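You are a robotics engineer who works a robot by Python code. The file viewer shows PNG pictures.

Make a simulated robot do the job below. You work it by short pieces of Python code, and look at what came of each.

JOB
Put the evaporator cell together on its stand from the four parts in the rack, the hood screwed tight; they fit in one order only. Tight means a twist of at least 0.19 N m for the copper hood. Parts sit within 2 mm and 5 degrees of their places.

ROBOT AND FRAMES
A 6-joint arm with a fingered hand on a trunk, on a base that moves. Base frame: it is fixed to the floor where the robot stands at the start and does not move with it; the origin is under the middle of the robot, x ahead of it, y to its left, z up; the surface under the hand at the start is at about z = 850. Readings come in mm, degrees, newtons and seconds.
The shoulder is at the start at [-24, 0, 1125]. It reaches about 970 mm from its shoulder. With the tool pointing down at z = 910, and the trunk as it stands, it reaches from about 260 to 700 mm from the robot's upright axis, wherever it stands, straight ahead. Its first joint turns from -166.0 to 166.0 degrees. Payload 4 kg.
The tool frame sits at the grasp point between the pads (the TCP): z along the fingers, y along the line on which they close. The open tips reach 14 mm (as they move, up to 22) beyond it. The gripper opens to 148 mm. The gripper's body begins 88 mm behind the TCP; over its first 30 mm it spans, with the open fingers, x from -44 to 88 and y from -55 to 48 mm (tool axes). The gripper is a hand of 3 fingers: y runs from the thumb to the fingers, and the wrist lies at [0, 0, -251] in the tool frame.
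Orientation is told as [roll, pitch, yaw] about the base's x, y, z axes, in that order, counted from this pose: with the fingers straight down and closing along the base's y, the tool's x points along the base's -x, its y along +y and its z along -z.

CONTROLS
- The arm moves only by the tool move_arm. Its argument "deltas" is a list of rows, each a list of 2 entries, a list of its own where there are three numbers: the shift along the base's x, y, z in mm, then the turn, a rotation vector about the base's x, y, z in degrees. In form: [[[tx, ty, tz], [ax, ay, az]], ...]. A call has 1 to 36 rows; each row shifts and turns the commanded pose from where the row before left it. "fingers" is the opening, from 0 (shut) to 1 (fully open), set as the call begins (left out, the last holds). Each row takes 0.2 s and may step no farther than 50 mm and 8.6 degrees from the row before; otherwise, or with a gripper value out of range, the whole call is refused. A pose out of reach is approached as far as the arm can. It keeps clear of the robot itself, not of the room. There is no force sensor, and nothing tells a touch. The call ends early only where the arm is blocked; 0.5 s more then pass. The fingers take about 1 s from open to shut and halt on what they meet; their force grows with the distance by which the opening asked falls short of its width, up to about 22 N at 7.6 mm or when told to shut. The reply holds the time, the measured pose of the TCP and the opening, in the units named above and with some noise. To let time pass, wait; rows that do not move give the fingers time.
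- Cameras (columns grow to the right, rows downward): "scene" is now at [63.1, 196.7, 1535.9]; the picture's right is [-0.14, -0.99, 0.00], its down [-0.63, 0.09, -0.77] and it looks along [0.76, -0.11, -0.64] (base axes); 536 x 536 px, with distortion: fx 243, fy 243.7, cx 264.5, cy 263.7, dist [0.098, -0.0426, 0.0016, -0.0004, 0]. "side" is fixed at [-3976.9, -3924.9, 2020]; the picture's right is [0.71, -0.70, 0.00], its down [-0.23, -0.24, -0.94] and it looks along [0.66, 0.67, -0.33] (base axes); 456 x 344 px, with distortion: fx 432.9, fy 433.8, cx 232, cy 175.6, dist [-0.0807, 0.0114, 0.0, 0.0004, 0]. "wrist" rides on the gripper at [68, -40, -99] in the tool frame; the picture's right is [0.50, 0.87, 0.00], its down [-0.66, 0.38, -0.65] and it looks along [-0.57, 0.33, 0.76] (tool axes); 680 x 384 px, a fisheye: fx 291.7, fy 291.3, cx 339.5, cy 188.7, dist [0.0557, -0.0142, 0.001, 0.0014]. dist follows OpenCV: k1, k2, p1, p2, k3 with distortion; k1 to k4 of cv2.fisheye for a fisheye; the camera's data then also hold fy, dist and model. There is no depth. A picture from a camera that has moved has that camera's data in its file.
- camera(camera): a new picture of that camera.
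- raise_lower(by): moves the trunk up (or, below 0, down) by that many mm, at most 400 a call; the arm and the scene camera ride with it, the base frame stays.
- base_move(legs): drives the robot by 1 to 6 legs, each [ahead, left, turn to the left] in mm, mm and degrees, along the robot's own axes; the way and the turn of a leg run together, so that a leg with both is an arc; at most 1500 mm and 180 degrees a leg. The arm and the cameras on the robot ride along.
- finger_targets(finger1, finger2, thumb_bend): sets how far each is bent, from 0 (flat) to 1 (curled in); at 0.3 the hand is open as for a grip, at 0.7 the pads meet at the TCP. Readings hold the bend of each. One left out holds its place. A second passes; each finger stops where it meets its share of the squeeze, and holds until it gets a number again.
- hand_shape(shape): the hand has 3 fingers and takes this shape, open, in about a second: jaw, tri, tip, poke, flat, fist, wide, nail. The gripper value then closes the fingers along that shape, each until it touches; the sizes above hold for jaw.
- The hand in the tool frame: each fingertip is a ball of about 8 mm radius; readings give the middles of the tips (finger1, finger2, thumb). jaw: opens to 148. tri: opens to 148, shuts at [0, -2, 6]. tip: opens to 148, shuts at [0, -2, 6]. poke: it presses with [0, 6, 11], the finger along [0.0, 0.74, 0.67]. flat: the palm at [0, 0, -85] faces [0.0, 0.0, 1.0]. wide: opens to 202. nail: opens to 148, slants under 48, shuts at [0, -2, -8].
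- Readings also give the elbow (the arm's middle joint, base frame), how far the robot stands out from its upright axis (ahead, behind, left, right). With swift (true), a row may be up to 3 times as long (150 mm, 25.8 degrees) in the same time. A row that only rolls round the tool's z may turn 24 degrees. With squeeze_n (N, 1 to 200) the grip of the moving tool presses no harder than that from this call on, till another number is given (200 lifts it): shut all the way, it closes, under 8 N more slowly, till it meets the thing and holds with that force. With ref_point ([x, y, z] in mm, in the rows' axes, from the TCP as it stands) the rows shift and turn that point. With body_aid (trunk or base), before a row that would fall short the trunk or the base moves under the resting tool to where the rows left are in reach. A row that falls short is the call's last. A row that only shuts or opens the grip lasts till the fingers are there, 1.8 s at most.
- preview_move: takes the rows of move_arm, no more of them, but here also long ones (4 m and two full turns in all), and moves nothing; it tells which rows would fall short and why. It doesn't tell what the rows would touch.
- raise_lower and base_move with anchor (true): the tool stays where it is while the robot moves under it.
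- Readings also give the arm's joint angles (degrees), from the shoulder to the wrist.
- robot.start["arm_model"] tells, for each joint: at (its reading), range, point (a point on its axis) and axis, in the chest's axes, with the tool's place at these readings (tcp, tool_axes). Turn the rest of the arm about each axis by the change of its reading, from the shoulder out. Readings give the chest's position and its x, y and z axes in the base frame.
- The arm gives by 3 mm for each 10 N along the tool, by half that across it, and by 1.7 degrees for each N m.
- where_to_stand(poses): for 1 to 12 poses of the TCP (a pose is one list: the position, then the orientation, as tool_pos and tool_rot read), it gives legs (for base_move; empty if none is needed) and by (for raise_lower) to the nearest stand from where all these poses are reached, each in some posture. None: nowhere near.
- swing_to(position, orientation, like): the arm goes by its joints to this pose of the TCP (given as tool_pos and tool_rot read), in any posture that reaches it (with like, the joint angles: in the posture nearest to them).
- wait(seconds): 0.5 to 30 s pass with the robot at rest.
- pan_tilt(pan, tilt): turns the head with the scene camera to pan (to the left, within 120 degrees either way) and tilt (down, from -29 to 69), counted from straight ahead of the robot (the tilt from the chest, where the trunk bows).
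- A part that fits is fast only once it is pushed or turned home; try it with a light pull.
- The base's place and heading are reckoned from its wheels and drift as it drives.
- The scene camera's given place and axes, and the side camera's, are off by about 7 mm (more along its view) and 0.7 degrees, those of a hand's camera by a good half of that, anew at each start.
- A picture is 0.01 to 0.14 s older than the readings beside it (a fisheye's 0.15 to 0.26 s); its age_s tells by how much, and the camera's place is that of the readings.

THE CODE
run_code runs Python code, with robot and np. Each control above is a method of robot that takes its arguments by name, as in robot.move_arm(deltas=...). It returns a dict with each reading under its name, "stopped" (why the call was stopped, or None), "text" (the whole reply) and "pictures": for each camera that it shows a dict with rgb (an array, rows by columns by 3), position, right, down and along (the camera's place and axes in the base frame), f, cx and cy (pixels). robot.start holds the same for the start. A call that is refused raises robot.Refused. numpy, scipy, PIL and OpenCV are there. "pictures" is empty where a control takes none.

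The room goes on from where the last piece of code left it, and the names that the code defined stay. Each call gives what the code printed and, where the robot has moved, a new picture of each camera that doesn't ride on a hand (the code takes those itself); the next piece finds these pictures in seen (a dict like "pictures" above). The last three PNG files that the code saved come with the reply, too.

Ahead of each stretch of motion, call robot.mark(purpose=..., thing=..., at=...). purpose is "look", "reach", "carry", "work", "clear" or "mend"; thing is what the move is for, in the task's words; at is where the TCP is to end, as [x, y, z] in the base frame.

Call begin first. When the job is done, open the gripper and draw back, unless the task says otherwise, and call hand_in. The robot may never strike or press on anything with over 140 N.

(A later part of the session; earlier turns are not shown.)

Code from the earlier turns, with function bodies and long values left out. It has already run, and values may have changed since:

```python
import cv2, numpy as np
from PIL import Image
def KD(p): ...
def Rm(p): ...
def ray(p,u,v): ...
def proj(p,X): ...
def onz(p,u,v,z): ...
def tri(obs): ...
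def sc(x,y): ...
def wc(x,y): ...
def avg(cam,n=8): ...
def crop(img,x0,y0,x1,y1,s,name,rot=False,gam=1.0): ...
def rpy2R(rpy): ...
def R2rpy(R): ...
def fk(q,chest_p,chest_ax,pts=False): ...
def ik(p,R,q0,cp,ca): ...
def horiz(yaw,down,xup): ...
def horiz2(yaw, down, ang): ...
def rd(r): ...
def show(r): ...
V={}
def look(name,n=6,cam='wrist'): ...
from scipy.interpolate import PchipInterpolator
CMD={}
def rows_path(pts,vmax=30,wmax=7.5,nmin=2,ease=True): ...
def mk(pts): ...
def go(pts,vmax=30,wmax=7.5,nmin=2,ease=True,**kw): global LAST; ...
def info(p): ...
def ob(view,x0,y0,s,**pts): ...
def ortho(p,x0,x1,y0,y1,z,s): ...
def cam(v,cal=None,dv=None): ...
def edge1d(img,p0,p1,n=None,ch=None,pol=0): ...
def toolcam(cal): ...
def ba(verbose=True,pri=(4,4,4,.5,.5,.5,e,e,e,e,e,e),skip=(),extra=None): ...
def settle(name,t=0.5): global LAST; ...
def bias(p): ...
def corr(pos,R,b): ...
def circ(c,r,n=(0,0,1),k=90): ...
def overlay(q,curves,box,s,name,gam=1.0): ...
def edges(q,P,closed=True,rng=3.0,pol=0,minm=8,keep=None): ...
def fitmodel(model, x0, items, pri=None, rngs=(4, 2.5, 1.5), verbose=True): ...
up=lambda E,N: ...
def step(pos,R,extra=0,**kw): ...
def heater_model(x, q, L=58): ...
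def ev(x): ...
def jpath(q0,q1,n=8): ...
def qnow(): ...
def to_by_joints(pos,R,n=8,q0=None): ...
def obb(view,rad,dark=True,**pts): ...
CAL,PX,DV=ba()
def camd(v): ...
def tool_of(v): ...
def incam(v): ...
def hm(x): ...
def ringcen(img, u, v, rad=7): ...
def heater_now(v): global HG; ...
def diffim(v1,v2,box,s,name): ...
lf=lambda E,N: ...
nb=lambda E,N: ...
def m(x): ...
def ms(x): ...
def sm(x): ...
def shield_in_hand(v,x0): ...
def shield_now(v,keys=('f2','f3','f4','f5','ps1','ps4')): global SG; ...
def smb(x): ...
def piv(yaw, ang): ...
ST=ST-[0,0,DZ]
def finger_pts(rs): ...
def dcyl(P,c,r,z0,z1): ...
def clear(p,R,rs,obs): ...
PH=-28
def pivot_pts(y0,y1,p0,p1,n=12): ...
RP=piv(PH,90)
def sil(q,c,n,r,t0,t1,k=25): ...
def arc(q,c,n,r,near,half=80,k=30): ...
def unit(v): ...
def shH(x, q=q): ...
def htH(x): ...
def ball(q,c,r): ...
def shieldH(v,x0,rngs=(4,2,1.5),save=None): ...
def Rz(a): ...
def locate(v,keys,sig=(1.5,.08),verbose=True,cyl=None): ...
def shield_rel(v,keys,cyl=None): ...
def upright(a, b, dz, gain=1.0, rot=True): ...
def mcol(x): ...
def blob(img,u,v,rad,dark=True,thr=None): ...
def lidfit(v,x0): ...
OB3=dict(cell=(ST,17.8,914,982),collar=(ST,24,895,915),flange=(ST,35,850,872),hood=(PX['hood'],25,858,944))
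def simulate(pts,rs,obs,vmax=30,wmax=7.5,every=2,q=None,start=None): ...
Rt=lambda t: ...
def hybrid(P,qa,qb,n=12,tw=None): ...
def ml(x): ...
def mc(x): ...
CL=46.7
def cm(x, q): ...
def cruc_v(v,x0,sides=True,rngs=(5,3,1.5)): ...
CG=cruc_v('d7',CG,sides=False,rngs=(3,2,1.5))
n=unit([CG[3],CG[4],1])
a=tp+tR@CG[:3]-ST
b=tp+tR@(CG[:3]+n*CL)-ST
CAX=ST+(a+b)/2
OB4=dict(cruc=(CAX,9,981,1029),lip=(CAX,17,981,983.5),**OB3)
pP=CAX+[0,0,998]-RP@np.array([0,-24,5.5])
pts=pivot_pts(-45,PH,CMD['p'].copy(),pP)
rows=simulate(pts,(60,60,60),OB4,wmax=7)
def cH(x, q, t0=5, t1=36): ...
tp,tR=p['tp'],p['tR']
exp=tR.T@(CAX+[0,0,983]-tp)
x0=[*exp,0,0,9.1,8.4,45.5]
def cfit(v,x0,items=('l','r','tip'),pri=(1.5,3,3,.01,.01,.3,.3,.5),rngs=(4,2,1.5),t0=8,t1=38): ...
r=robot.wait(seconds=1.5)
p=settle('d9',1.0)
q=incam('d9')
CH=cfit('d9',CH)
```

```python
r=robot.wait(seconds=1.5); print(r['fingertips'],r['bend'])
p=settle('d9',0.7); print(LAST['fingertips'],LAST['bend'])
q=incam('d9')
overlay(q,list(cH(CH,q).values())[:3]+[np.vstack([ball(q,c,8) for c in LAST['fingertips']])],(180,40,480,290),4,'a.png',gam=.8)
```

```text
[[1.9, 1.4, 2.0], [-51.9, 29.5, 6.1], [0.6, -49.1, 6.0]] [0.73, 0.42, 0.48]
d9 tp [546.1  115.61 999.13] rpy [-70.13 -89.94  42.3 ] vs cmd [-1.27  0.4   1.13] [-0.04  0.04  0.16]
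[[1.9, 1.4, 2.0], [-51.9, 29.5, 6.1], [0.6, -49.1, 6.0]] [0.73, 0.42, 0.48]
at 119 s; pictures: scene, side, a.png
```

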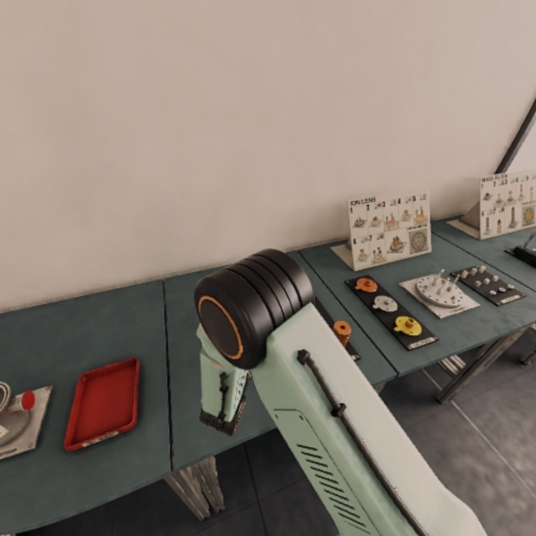

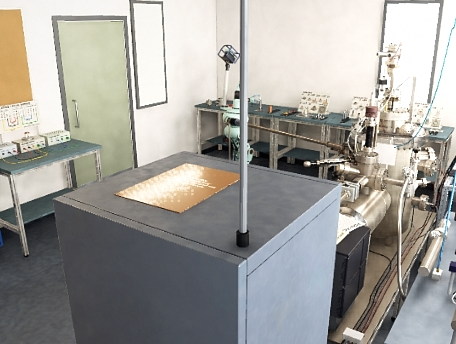

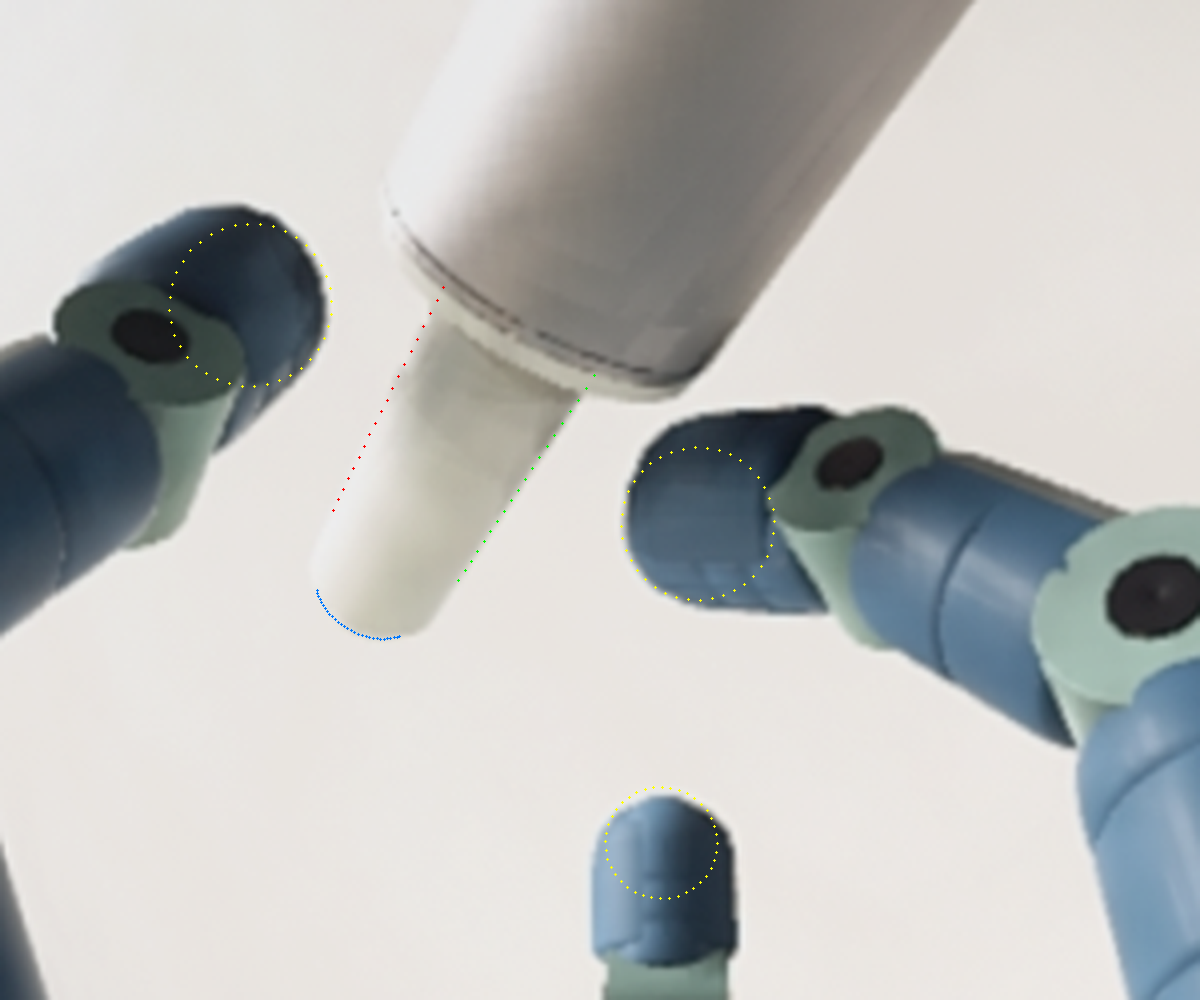

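```python
q=incam('d9')
def joint(uv,az,w):
    a=np.radians(az); rad=np.array([np.cos(a),np.sin(a),0]); nn=np.array([-rad[1],rad[0],0]); w=w*np.sign(nn@q['position']); d=ray(q,*uv); X=q['position']+d*(w-nn@q['position'])/(nn@d); return X@rad,X[2]
for w in(9,10,11):
    print(w,'f1 dip',np.round(joint((180+850/4,40+463/4),30,w),1),'pip',np.round(joint((180+1155/4,40+595/4),30,w),1),'thumb dip',np.round(joint((180+150/4,40+335/4),-90,w+1),1))
rd_,zd=joint((180+850/4,40+463/4),30,10)
tip=np.array([2.3,1.3,2.0]); dip=np.array([rd_*.866,rd_*.5,zd])
for xl in(16,17,18,19,20,21):
    a=unit([1,-.07,0]); c=np.array([1,-13.6,4.2])+a*(xl-1); Pl=circ(c,17,a,180)
    Lk=tip+np.linspace(0,1,21)[:,None]*(dip-tip); print(xl,np.linalg.norm(Pl[:,None]-Lk[None],axis=2).min().round(1))
```

```text
9 f1 dip [ 21.7 -12.4] pip [ 39.9 -40. ] thumb dip [ 53.4 -19.2]
10 f1 dip [ 21.9 -13.8] pip [ 39.8 -40.9] thumb dip [ 53.2 -20.6]
11 f1 dip [ 22.1 -15.2] pip [ 39.7 -41.9] thumb dip [ 53. -22.]
16 8.9
17 9.6
18 10.3
19 11.0
20 11.8
21 12.5
at 119 s; pictures: none, as the robot has not moved
```

```python
pl=CMD['p']+CMD['R']@np.array([16.1,-24.7,6.6]); Rn=CMD['R']@Rz(4); pn=pl-Rn@np.array([18.5,-17.4,4.2]); print(pn-CMD['p'])
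r=go([(pn,Rn)],vmax=2.5,wmax=1.5)
p=settle('d10',0.5); q=incam('d10')
CH=cfit('d10',[18.5,-17.4,4.2,.07,0,8.9,8.2,45.5],pri=(1,2,1,.004,.004,.1,.1,.3))
overlay(q,list(cH(CH,q).values())[:3]+[np.vstack([ball(q,c,8) for c in LAST['fingertips']]),cH(CH,q)['lip']],(220,60,460,230),5,'a.png',gam=1)
```

```text
[-1.93 -8.75  3.57]
t 120.5 pos [544.2, 105.5, 1001.1] rot [87.5, -85.9, -115.3] w 35.4 stop None q [-35.4, 42.5, 0.0, 126.4, -117.3, 91.5, 87.8] bend [0.73, 0.42, 0.48]
   rows 5 err [-1.23 -0.96 -0.47] [0.17 0.11 0.21]
d10 tp [ 544.05  106.65 1001.39] rpy [  88.93  -85.94 -116.72] vs cmd [-1.39  0.19 -0.18] [0.08 0.04 0.22]
fit [ 17.99 -16.29   3.18   0.07  -0.     8.91   8.18  45.53] sd [1.65 0.6  1.68 0.   0.   0.1  0.11 0.32] [('l', 1, 0.01), ('r', 19, 0.25), ('tip', 16, 0.13)]
   tilt [ 3.98 -0.  ] tip [-27.43 -13.14   3.18]
at 121 s; pictures: scene, side, a.png
```

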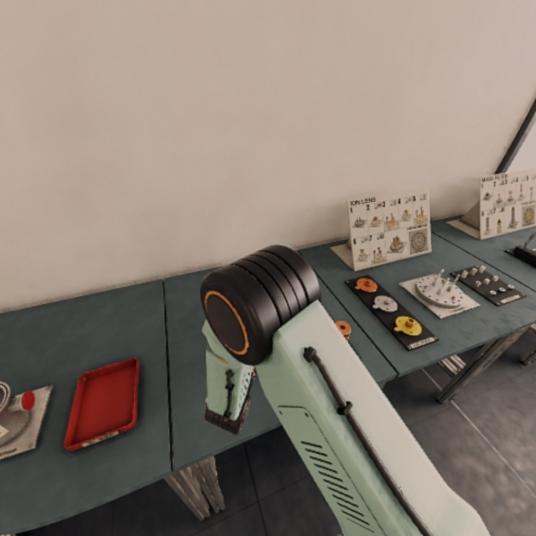

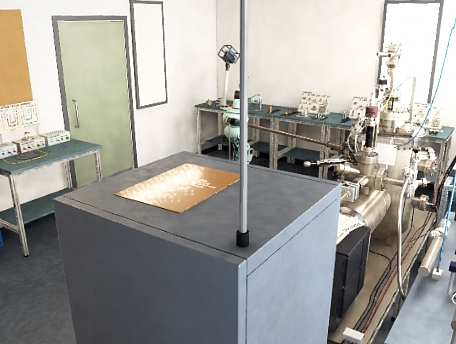

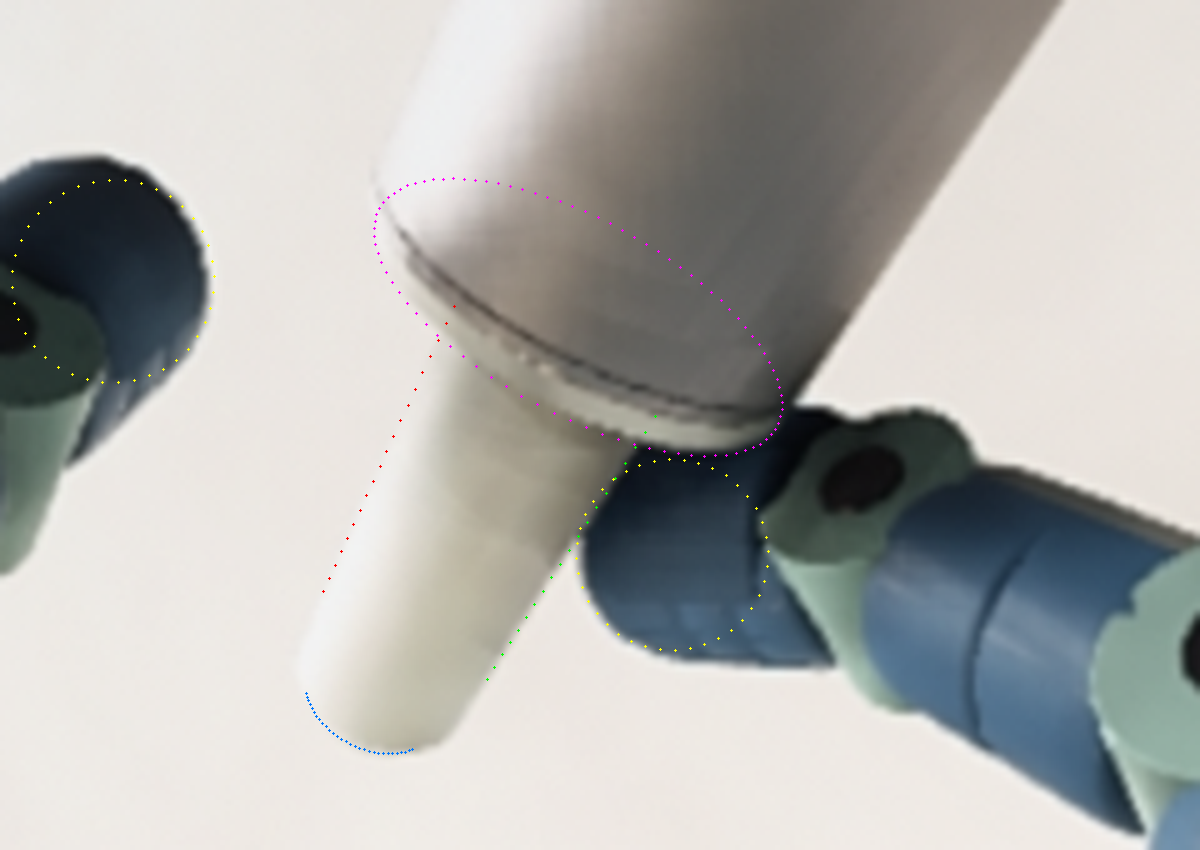

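```python
r=robot.finger_targets(thumb_bend=0.66); print(r['fingertips'],r['bend'])
r=robot.wait(seconds=1.5); print(r['fingertips'],r['bend'])
p=settle('d11',0.8); print(LAST['fingertips'],LAST['bend']); q=incam('d11')
CH=cfit('d11',CH+[0,1.5,0,0,0,0,0,0],pri=(1,2,1,.05,.05,.05,.05,.3))
overlay(q,list(cH(CH,q).values())[:3]+[np.vstack([ball(q,c,8) for c in LAST['fingertips']]),cH(CH,q)['lip']],(220,60,460,230),5,'a.png',gam=1)
```

```text
[[1.9, 1.4, 2.0], [-51.9, 29.5, 6.1], [0.1, -34.6, 7.7]] [0.73, 0.42, 0.58]
[[2.1, 0.7, 3.5], [-51.9, 29.5, 6.1], [-0.7, -26.0, 9.2]] [0.73, 0.42, 0.63]
d11 tp [ 544.05  106.65 1001.39] rpy [  88.93  -85.95 -116.72] vs cmd [-1.39  0.19 -0.18] [0.08 0.04 0.22]
[[2.1, 0.7, 3.5], [-51.9, 29.5, 6.1], [-0.7, -26.0, 9.2]] [0.73, 0.42, 0.63]
fit [ 18.   -14.27   3.34   0.06   0.     8.91   8.17  45.53] sd [0.91 0.42 0.97 0.02 0.03 0.05 0.06 0.3 ] [('l', 3, 0.42), ('r', 20, 0.28), ('tip', 17, 0.26)]
   tilt [3.5  0.26] tip [-27.44 -11.5    3.54]
at 125 s; pictures: scene, side, a.png
```

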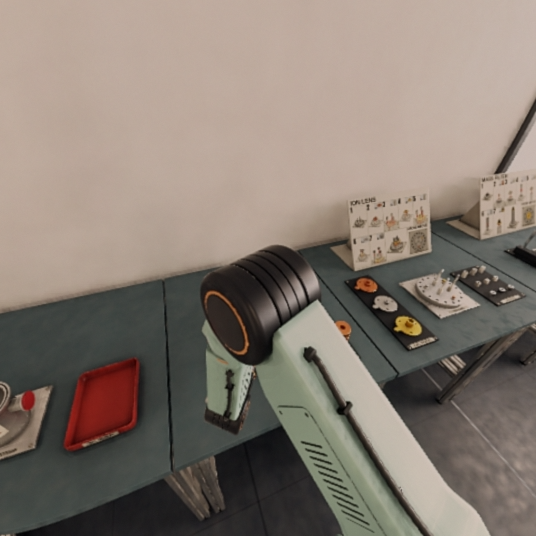

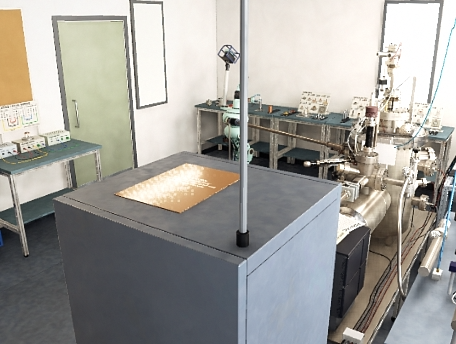

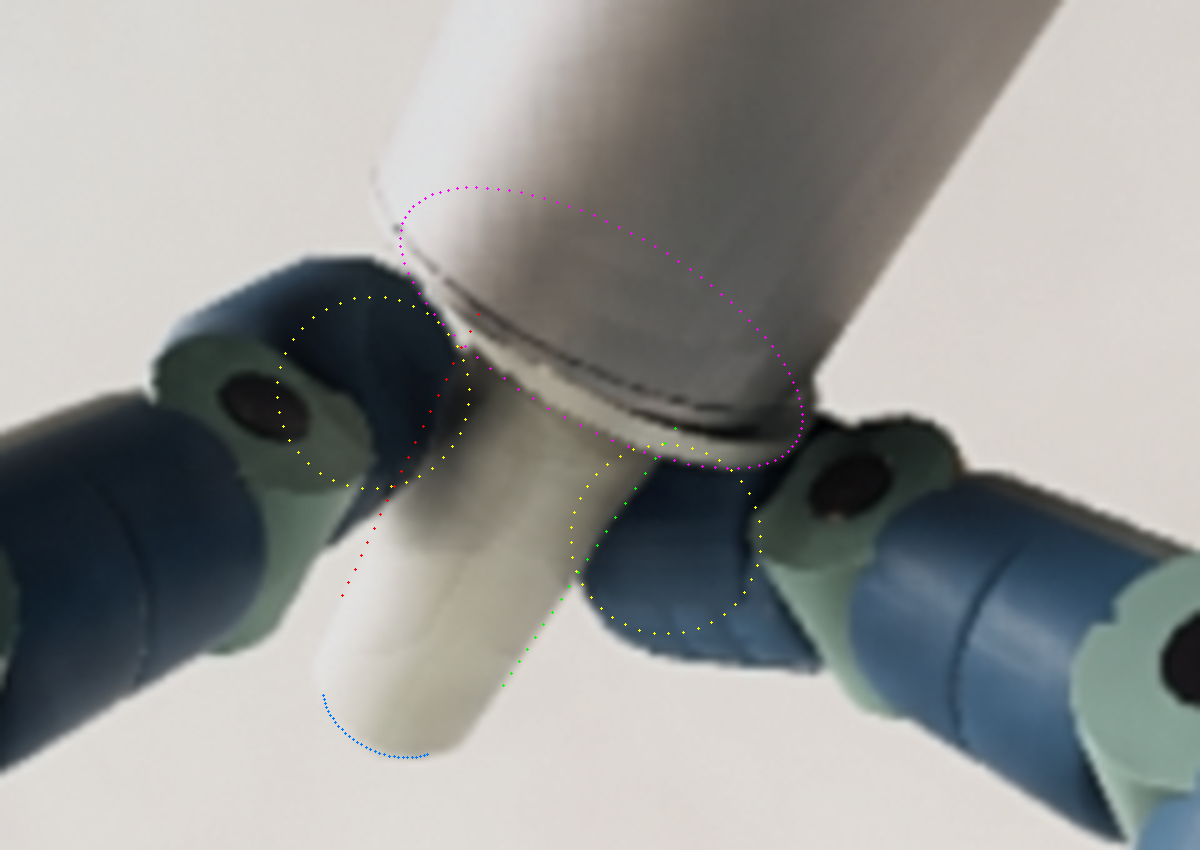

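```python
robot.mark(purpose='carry',thing='crucible',at=[530,80,992])
r=go([(CMD['p']+[0,0,6],CMD['R'])],vmax=2,ease=False)
p=settle('d12',1.0); print(LAST['fingertips'],LAST['bend']); q=incam('d12')
CH=cfit('d12',CH,pri=(1,2,1,.05,.05,.05,.05,.3))
overlay(q,list(cH(CH,q).values())[:3]+[cH(CH,q)['face']],(220,60,460,230),5,'a.png',gam=1)
```

```text
t 125.4 pos [543.1, 105.5, 1007.5] rot [87.2, -85.8, -115.0] w 13.6 stop None q [-35.5, 41.6, 0.0, 126.8, -117.2, 91.3, 87.3] bend [0.73, 0.42, 0.63]
   rows 3 err [-2.33 -0.96 -0.07] [0.27 0.09 0.21]
d12 tp [ 544.93  106.24 1007.2 ] rpy [  88.07  -85.92 -115.77] vs cmd [-0.51 -0.22 -0.37] [0.13 0.09 0.3 ]
[[2.1, 0.7, 3.5], [-51.9, 29.5, 6.1], [-0.7, -26.0, 9.2]] [0.73, 0.42, 0.63]
fit [ 17.95 -14.12   3.51   0.06   0.     8.91   8.17  45.54] sd [0.92 0.41 0.98 0.02 0.03 0.05 0.06 0.3 ] [('l', 4, 0.5), ('r', 20, 0.2), ('tip', 17, 0.37)]
   tilt [3.2  0.01] tip [-27.52 -11.58   3.52]
at 126 s; pictures: scene, side, a.png
```

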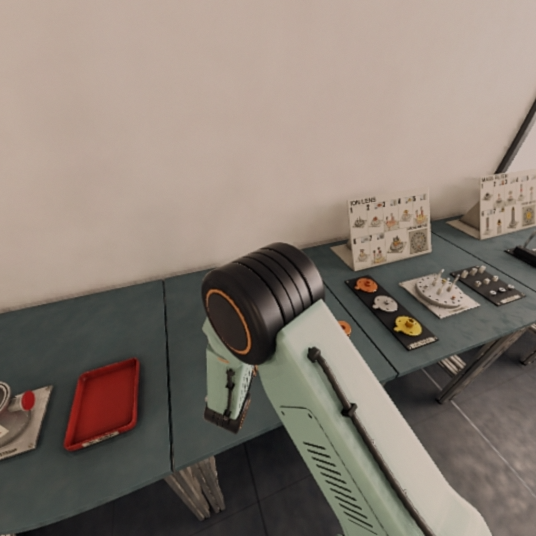

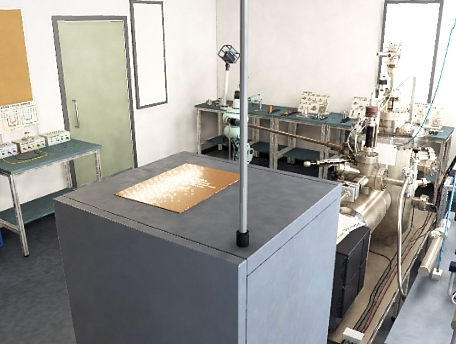

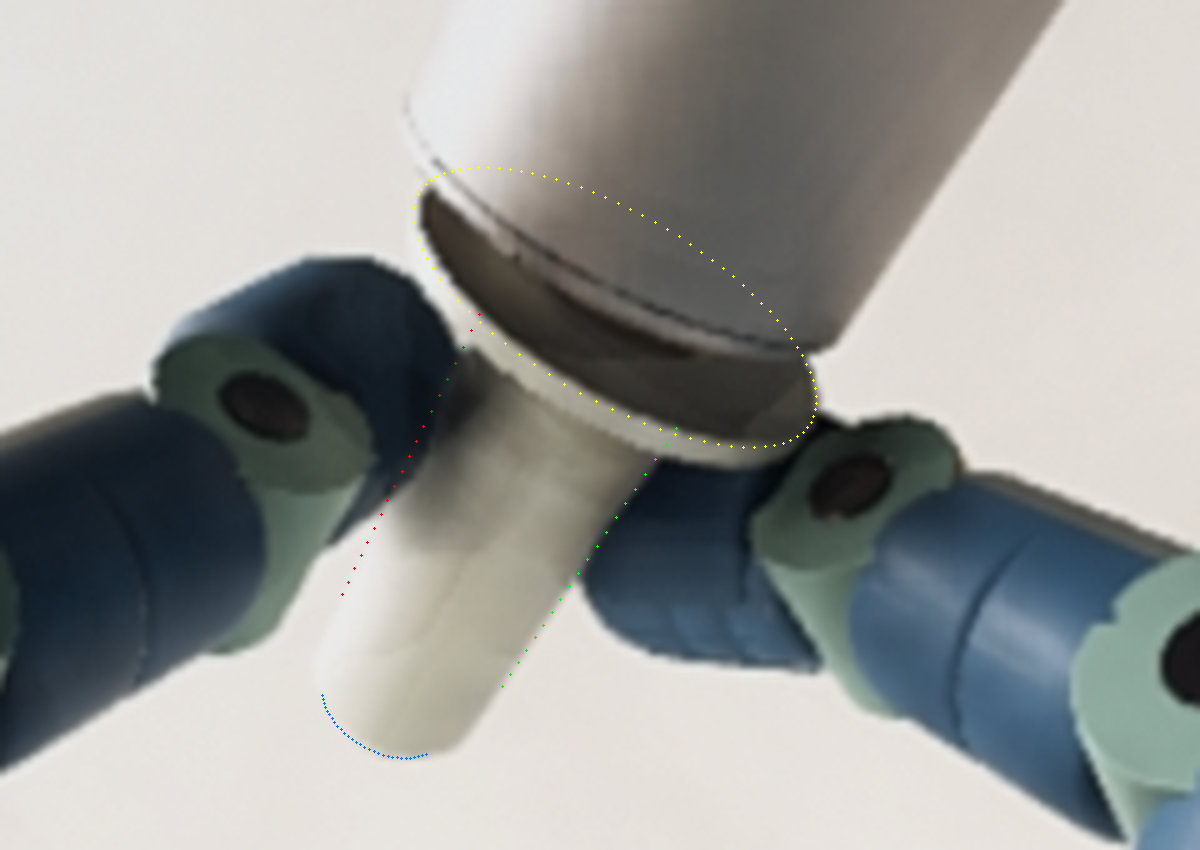

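```python
Ra=CMD['R']; cen=np.array([1.0,-13.2,3.5]); c0=CMD['p']+Ra@cen
c1=np.array([ST[0]-0.2,ST[1]+0.5,1019.5]); print(c0,c1)
zs=PchipInterpolator([0,.25,.55,.78,.9,1],[c0[2],1042,1068,1072,1062,1048])
pts=[]
for t in np.linspace(0,1,19)[1:]:
    R=Ra@Rz(-180*t); c=c0+(c1-c0)*t; c[2]=zs(t); pts.append((c-R@cen,R))
pts.append((c1-R@cen,R))
print([clear(p_,R_,(2,60,26),OB3)['cell'][0] for p_,R_ in pts])
print(robot.preview_move(deltas=rows_path([(CMD['p'],CMD['R'])]+pts,14,8.3))['text'])
```

```text
[ 542.37   93.25 1005.65] [ 540.1   91.2 1019.5]
[5.7, 6.5, 8.2, 10.7, 14.2, 20.0, 27.6, 36.0, 44.5, 38.9, 28.2, 18.6, 11.2, 7.3, 4.4, 3.0, 5.9, 13.1, 10.8]
every row is in reach
fingertips at the last pose, as now bent (base frame): [[531.0, 79.0, 1021.0], [522.0, 55.0, 965.0], [549.0, 100.0, 1020.0]]
at 126 s; pictures: scene, side
```

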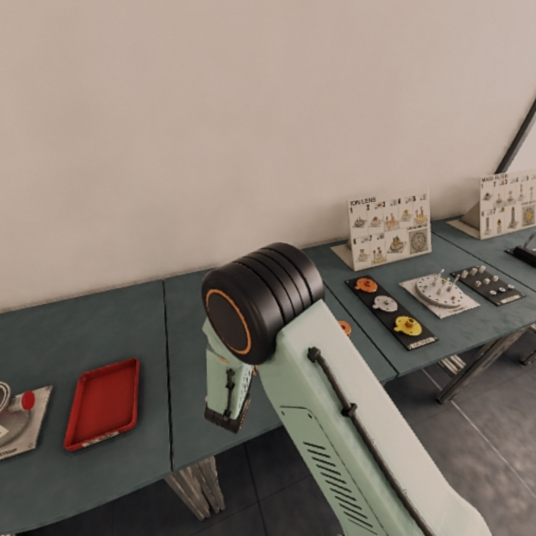

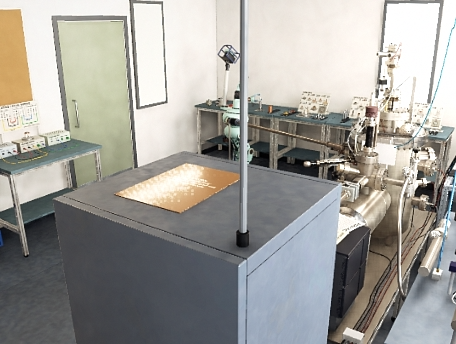

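```python
zs=PchipInterpolator([0,.25,.55,.8,.9,1],[c0[2],1046,1074,1084,1078,1060])
pts=[]
for t in np.linspace(0,1,19)[1:]:
    R=Ra@Rz(-180*t); c=c0+(c1-c0)*t; c[2]=zs(t); pts.append((c-R@cen,R))
pts.append((c1-R@cen,R))
print([clear(p_,R_,(2,60,26),OB3)['cell'][0] for p_,R_ in pts])
r=go(pts,vmax=14,wmax=8.3)
p=settle('d13',0.7); print(LAST['fingertips'],LAST['bend']); q=incam('d13')
crop(p['rgb'],0,0,680,384,2,'b.png',gam=.8)
overlay(q,list(cH(CH,q).values())[:3]+[cH(CH,q)['face']],(240,80,440,290),5,'a.png',gam=1)
```

```text
[6.3, 8.2, 10.6, 13.5, 17.8, 23.8, 31.5, 40.1, 49.2, 43.8, 34.7, 27.0, 21.4, 19.0, 18.2, 17.4, 18.8, 20.0, 10.8]
t 132.2 pos [529.9, 81.1, 1019.6] rot [-91.8, 85.8, 60.2] w 13.5 stop None q [-33.8, 39.0, 0.0, 131.8, -118.6, 92.5, -90.4] bend [0.73, 0.42, 0.63]
   rows 27 err [-0.96 -0.18  2.02] [ 0.11 -0.21 -0.  ]
d13 tp [ 530.94   81.9  1019.94] rpy [-90.55  85.93  61.41] vs cmd [0.07 0.62 2.35] [ 0.04 -0.07 -0.05]
[[1.8, 0.6, 3.5], [-51.9, 29.5, 6.1], [-0.7, -26.0, 9.2]] [0.73, 0.42, 0.63]
at 133 s; pictures: scene, side, b.png, a.png
```

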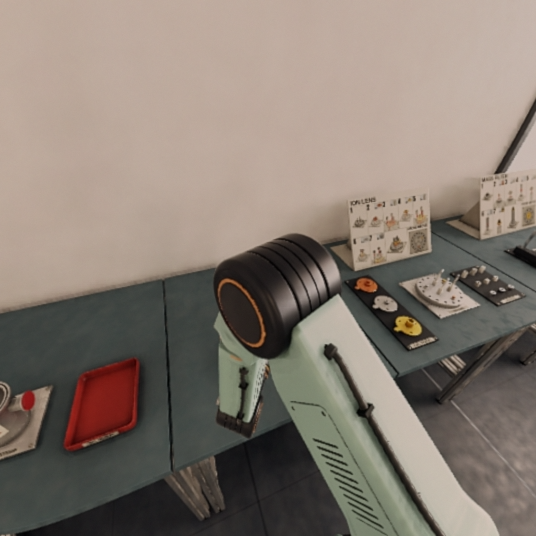

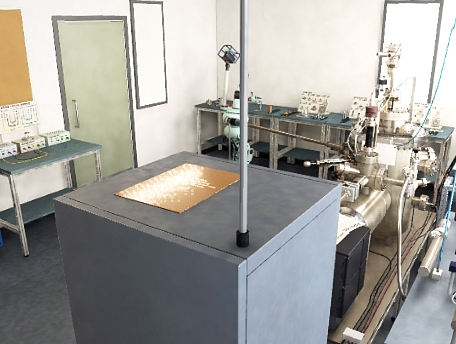

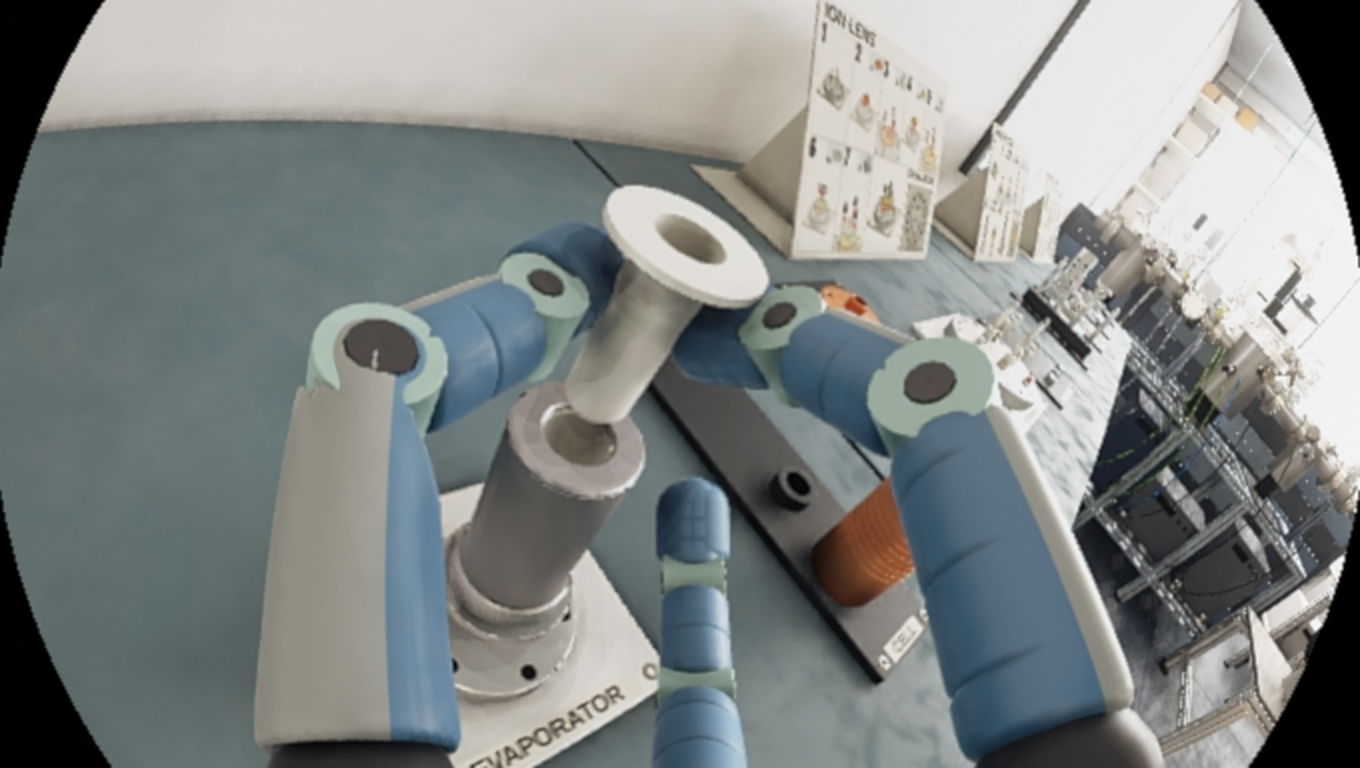

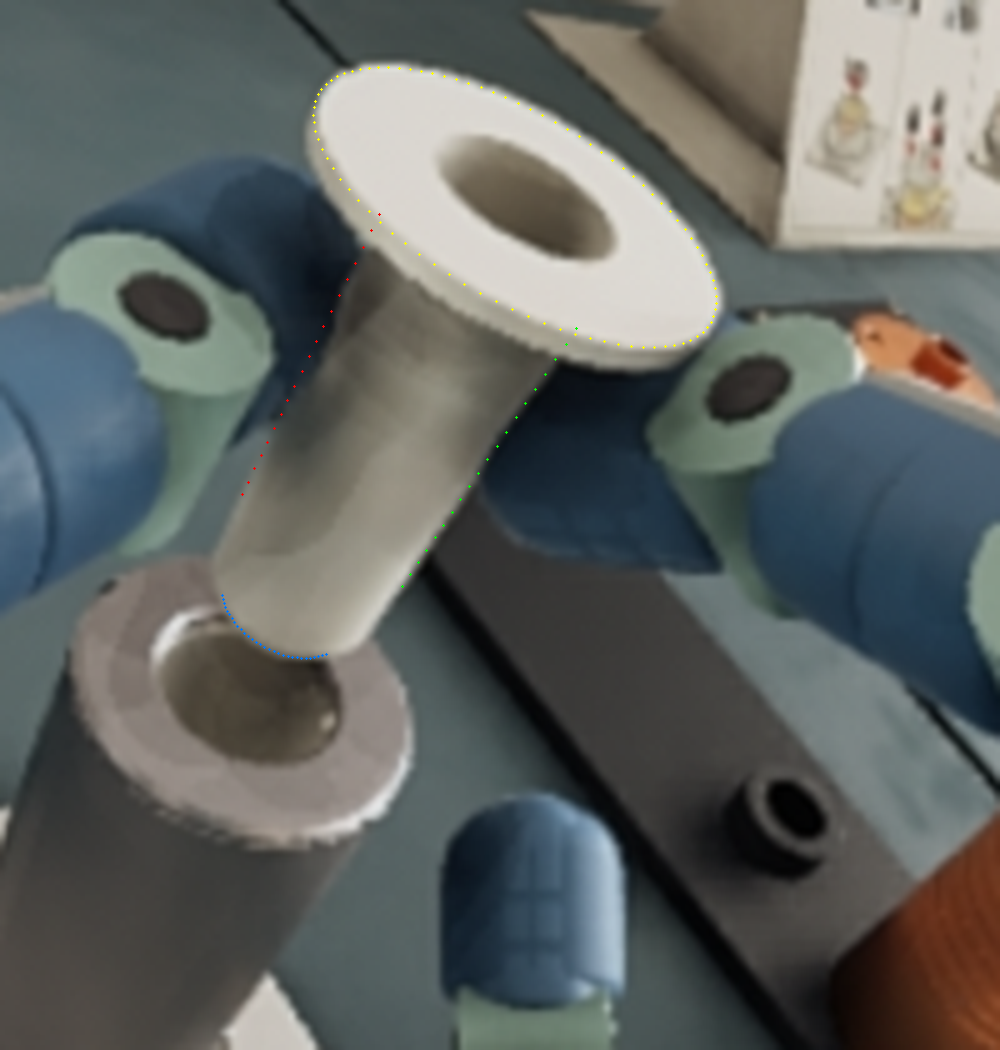

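```python
p=look('d14',8)
q=cam('d14')
img=V['d14']['rgb']
Image.fromarray(img).resize((1360,768),Image.LANCZOS).save('a.png')
overlay(q,[np.array([PX[k] for k in ['f1','f2','f3','f4','f5','f6','ps1','ps2','ps3','ps4']]),circ(ST+[0,0,60],17.77),circ(ST+[0,0,60],9.58)],(140,60,540,384),3,'b.png')
s=look('s14',4,'scene')
u,v=proj(s,ST+[0,0,60])[0]; print(u,v)
crop(s['rgb'],int(u)-70,int(v)-70,int(u)+70,int(v)+70,6,'c.png')
```

```text
279.41173637099047 316.1383298298477
at 133 s; pictures: a.png, b.png, c.png
```

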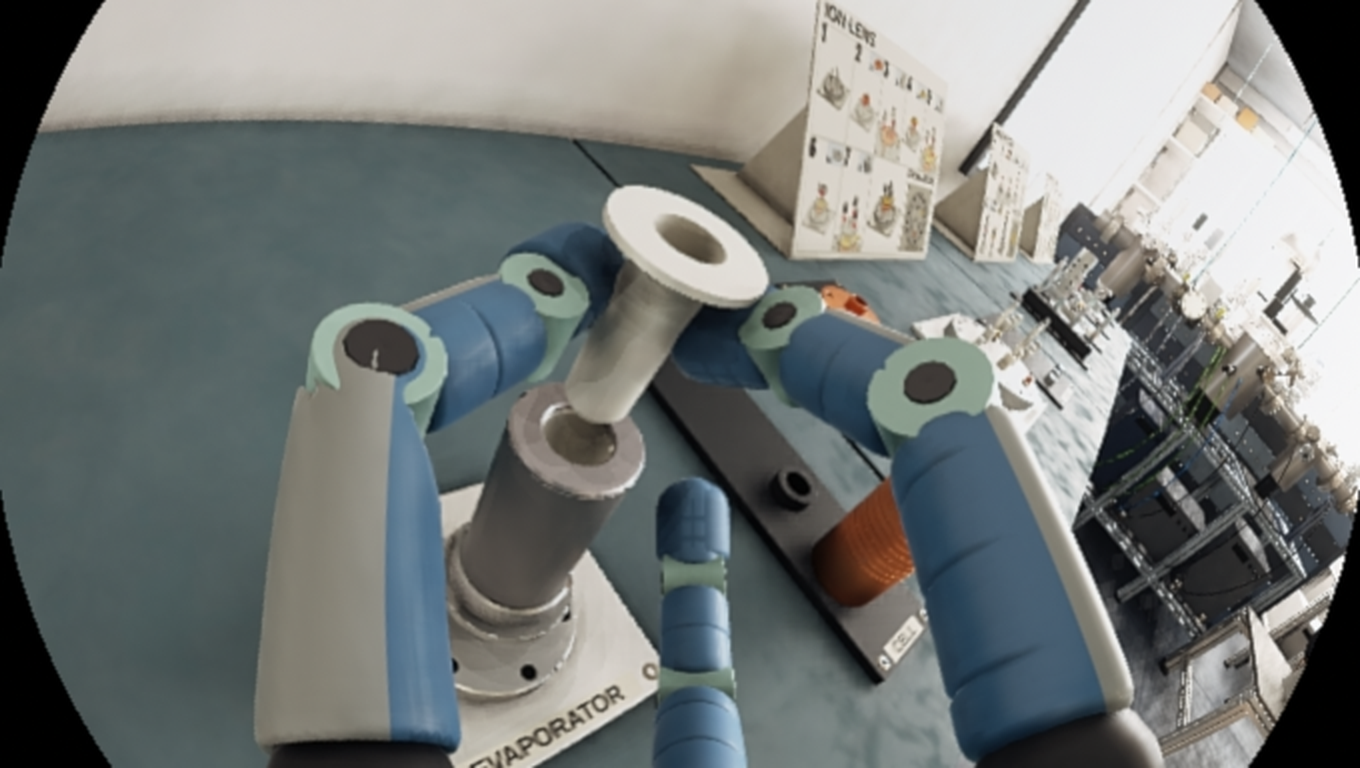

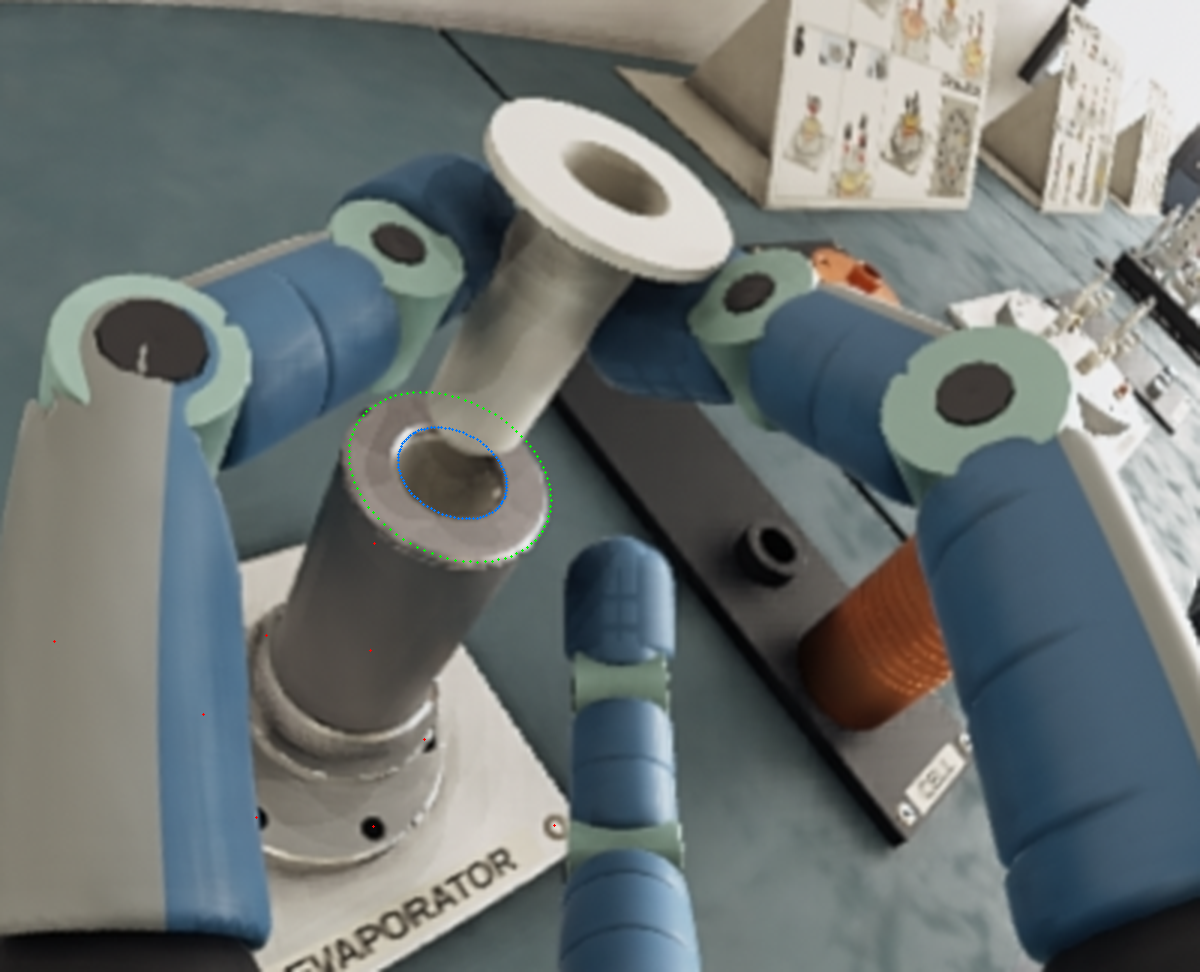

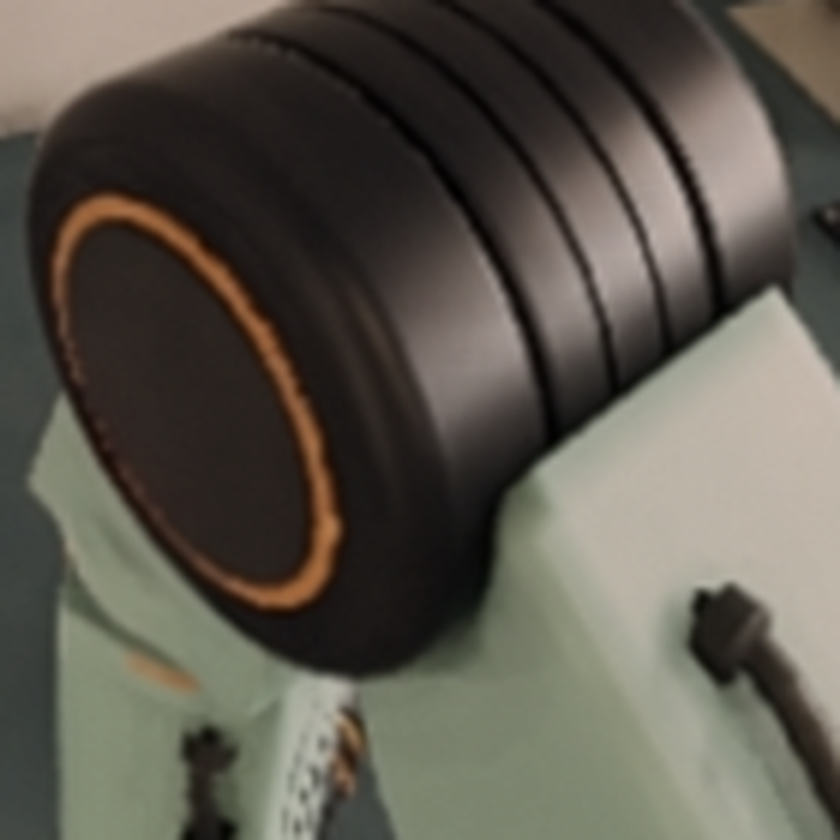

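```python
tp,tR=locate('d14',['f3','ps1'])
q=camd('d14')
# lid circles
def keep_o(P):
    return np.ones(len(P),bool)
import inspect
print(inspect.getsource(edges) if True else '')
```

```text
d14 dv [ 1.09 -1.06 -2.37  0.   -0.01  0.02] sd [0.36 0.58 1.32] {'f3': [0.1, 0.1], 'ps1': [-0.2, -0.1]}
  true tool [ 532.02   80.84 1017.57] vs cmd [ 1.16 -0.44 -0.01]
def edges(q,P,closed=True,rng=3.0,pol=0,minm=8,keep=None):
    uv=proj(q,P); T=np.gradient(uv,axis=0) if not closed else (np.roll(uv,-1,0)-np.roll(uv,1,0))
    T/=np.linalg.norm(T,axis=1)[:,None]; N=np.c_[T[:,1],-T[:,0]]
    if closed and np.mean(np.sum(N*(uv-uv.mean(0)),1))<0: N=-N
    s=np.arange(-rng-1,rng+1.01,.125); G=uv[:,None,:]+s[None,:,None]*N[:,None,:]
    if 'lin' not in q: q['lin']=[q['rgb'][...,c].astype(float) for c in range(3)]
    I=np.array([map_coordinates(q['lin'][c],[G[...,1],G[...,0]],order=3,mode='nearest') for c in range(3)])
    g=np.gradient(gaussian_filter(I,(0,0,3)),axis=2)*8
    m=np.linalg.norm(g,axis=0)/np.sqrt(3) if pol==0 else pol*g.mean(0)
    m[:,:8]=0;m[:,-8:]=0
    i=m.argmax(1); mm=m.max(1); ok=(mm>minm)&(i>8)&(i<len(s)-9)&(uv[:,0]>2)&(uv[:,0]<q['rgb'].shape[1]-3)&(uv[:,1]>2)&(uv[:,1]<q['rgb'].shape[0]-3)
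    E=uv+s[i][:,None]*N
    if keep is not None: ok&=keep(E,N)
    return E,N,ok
at 133 s; pictures: none, as the robot has not moved
```

```python
q=camd('d14')
# occlusion by crucible: pixel box of the crucible tip
def notcru(E,N):
    return ~((E[:,0]>280)&(E[:,0]<320)&(E[:,1]<213))
x=fitmodel(ml,np.r_[ST+[0,0,60],9.58],[(q,'o',0,notcru),(q,'ap',0,notcru)],pri=[3,3,3,.3],rngs=(2.5,1.5,1.2))
LID=x.copy(); print('lid rel ST',x[:3]-ST)
x2=fitmodel(ml,np.r_[ST+[0,0,60],9.58],[(q,'o',0,notcru),(q,'ap',0,notcru)],pri=[3,3,.01,.3],rngs=(2.5,1.5,1.2))
print('lid rel ST (z fixed)',x2[:3]-ST)
CH2=cfit('d14',CH,items=('l','r','tip'))
tp,tR=tool_of('d14')
for X in (CH,CH2):
    n=unit([-1,X[3],X[4]]); a=tp+tR@X[:3]-ST; b=tp+tR@(X[:3]+X[7]*n)-ST
    print('top',a,'tip',b,'tilt',np.degrees(np.arccos(unit(a-b)[2])))
qi=incam('d14'); M=cH(CH2,qi)
W=lambda P:(np.array(P)@tR.T+tp)
overlay(q,[W(M['l']),W(M['r']),W(M['tip']),W(M['face']),ml(x2)['o'],ml(x2)['ap']],(240,80,400,260),6,'b.png')
```

```text
fit [540.6   90.74 979.33   9.43] sd [0.5  0.47 0.74 0.13] [('o', 58, 0.38), ('ap', 61, 0.3)]
lid rel ST [ 0.3   0.04 58.39]
fit [539.9   91.85 980.94   9.74] sd [0.13 0.11 0.01 0.13] [('o', 56, 0.36), ('ap', 58, 0.35)]
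lid rel ST (z fixed) [-0.4   1.15 60.  ]
fit [ 17.93 -14.13   3.3    0.05  -0.     8.84   8.2   45.55] sd [1.24 0.43 1.31 0.01 0.01 0.21 0.18 0.49] [('l', 12, 0.21), ('r', 20, 0.16), ('tip', 30, 0.13)]
   tilt [ 3.14 -0.  ] tip [-27.55 -11.64   3.3 ]
top [  0.82  -0.2  115.54] tip [ 1.19  0.39 70.  ] tilt 0.8812700479041935
top [  0.65  -0.09 115.52] tip [ 1.03  0.55 69.98] tilt 0.9431938510126985
at 133 s; pictures: b.png
```

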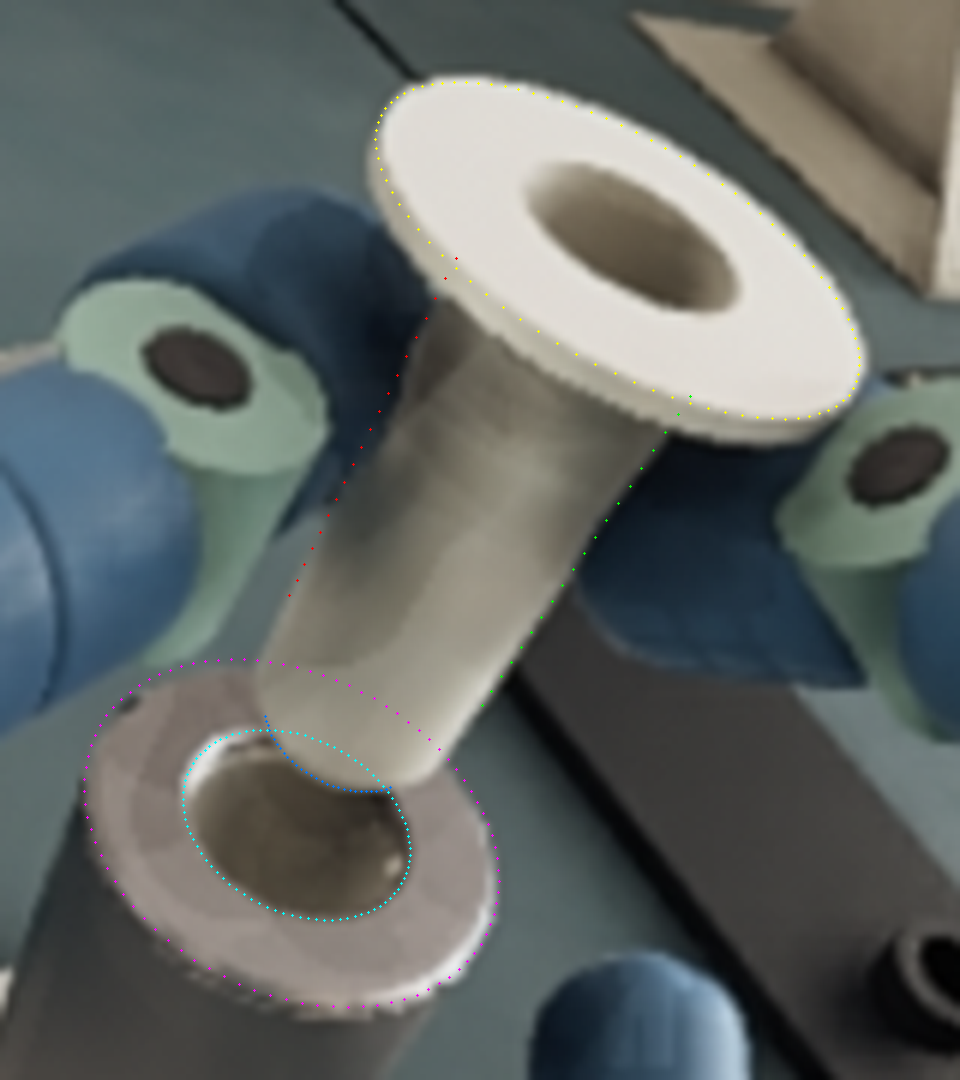

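```python
X=(CH+CH2)/2
n=unit([-1,X[3],X[4]]); a=tp+tR@X[:3]-ST; b=tp+tR@(X[:3]+X[7]*n)-ST
off=np.array([0,0.5,0])
p1,R1=upright(a-off,b-off,-6); p2=p1+[0,0,-19.5]
print(p1,p2,R2rpy(R1))
print(clear(p2,R1,(3,60,21),OB3))
robot.mark(purpose='carry',thing='crucible',at=p2.round(0).tolist())
r=go([(p1,R1),(p2,R1)],vmax=5)
settle('d15')
print(r['fingertips'])
Image.fromarray(V['d15']['rgb']).resize((1360,768),Image.LANCZOS).save('a.png')
crop(V['d15']['rgb'],240,80,400,260,6,'b.png')
```

```text
[ 529.97   81.67 1011.79] [529.97  81.67 992.29] [-88.98  86.91  63.02]
{'cell': (0.9, 53), 'collar': (17.9, 34), 'flange': (53.1, 29), 'hood': (133.0, 35), 'table': (71.5, 23)}
t 134.6 pos [528.5, 82.3, 993.9] rot [-87.6, 86.8, 64.4] w 13.6 stop None q [-33.7, 43.3, 0.0, 130.6, -118.5, 93.7, -88.6] bend [0.73, 0.42, 0.63]
   rows 7 err [-1.47  0.63  1.61] [0.13 0.02 0.  ]
d15 tp [528.    81.82 992.15] rpy [-86.41  86.79  65.56] vs cmd [-1.97  0.15 -0.14] [ 0.17  0.07 -0.03]
[[0.7, 1.5, 1.6], [-51.9, 29.5, 6.1], [0.3, -27.2, 8.5]]
at 135 s; pictures: scene, side, a.png, b.png
```

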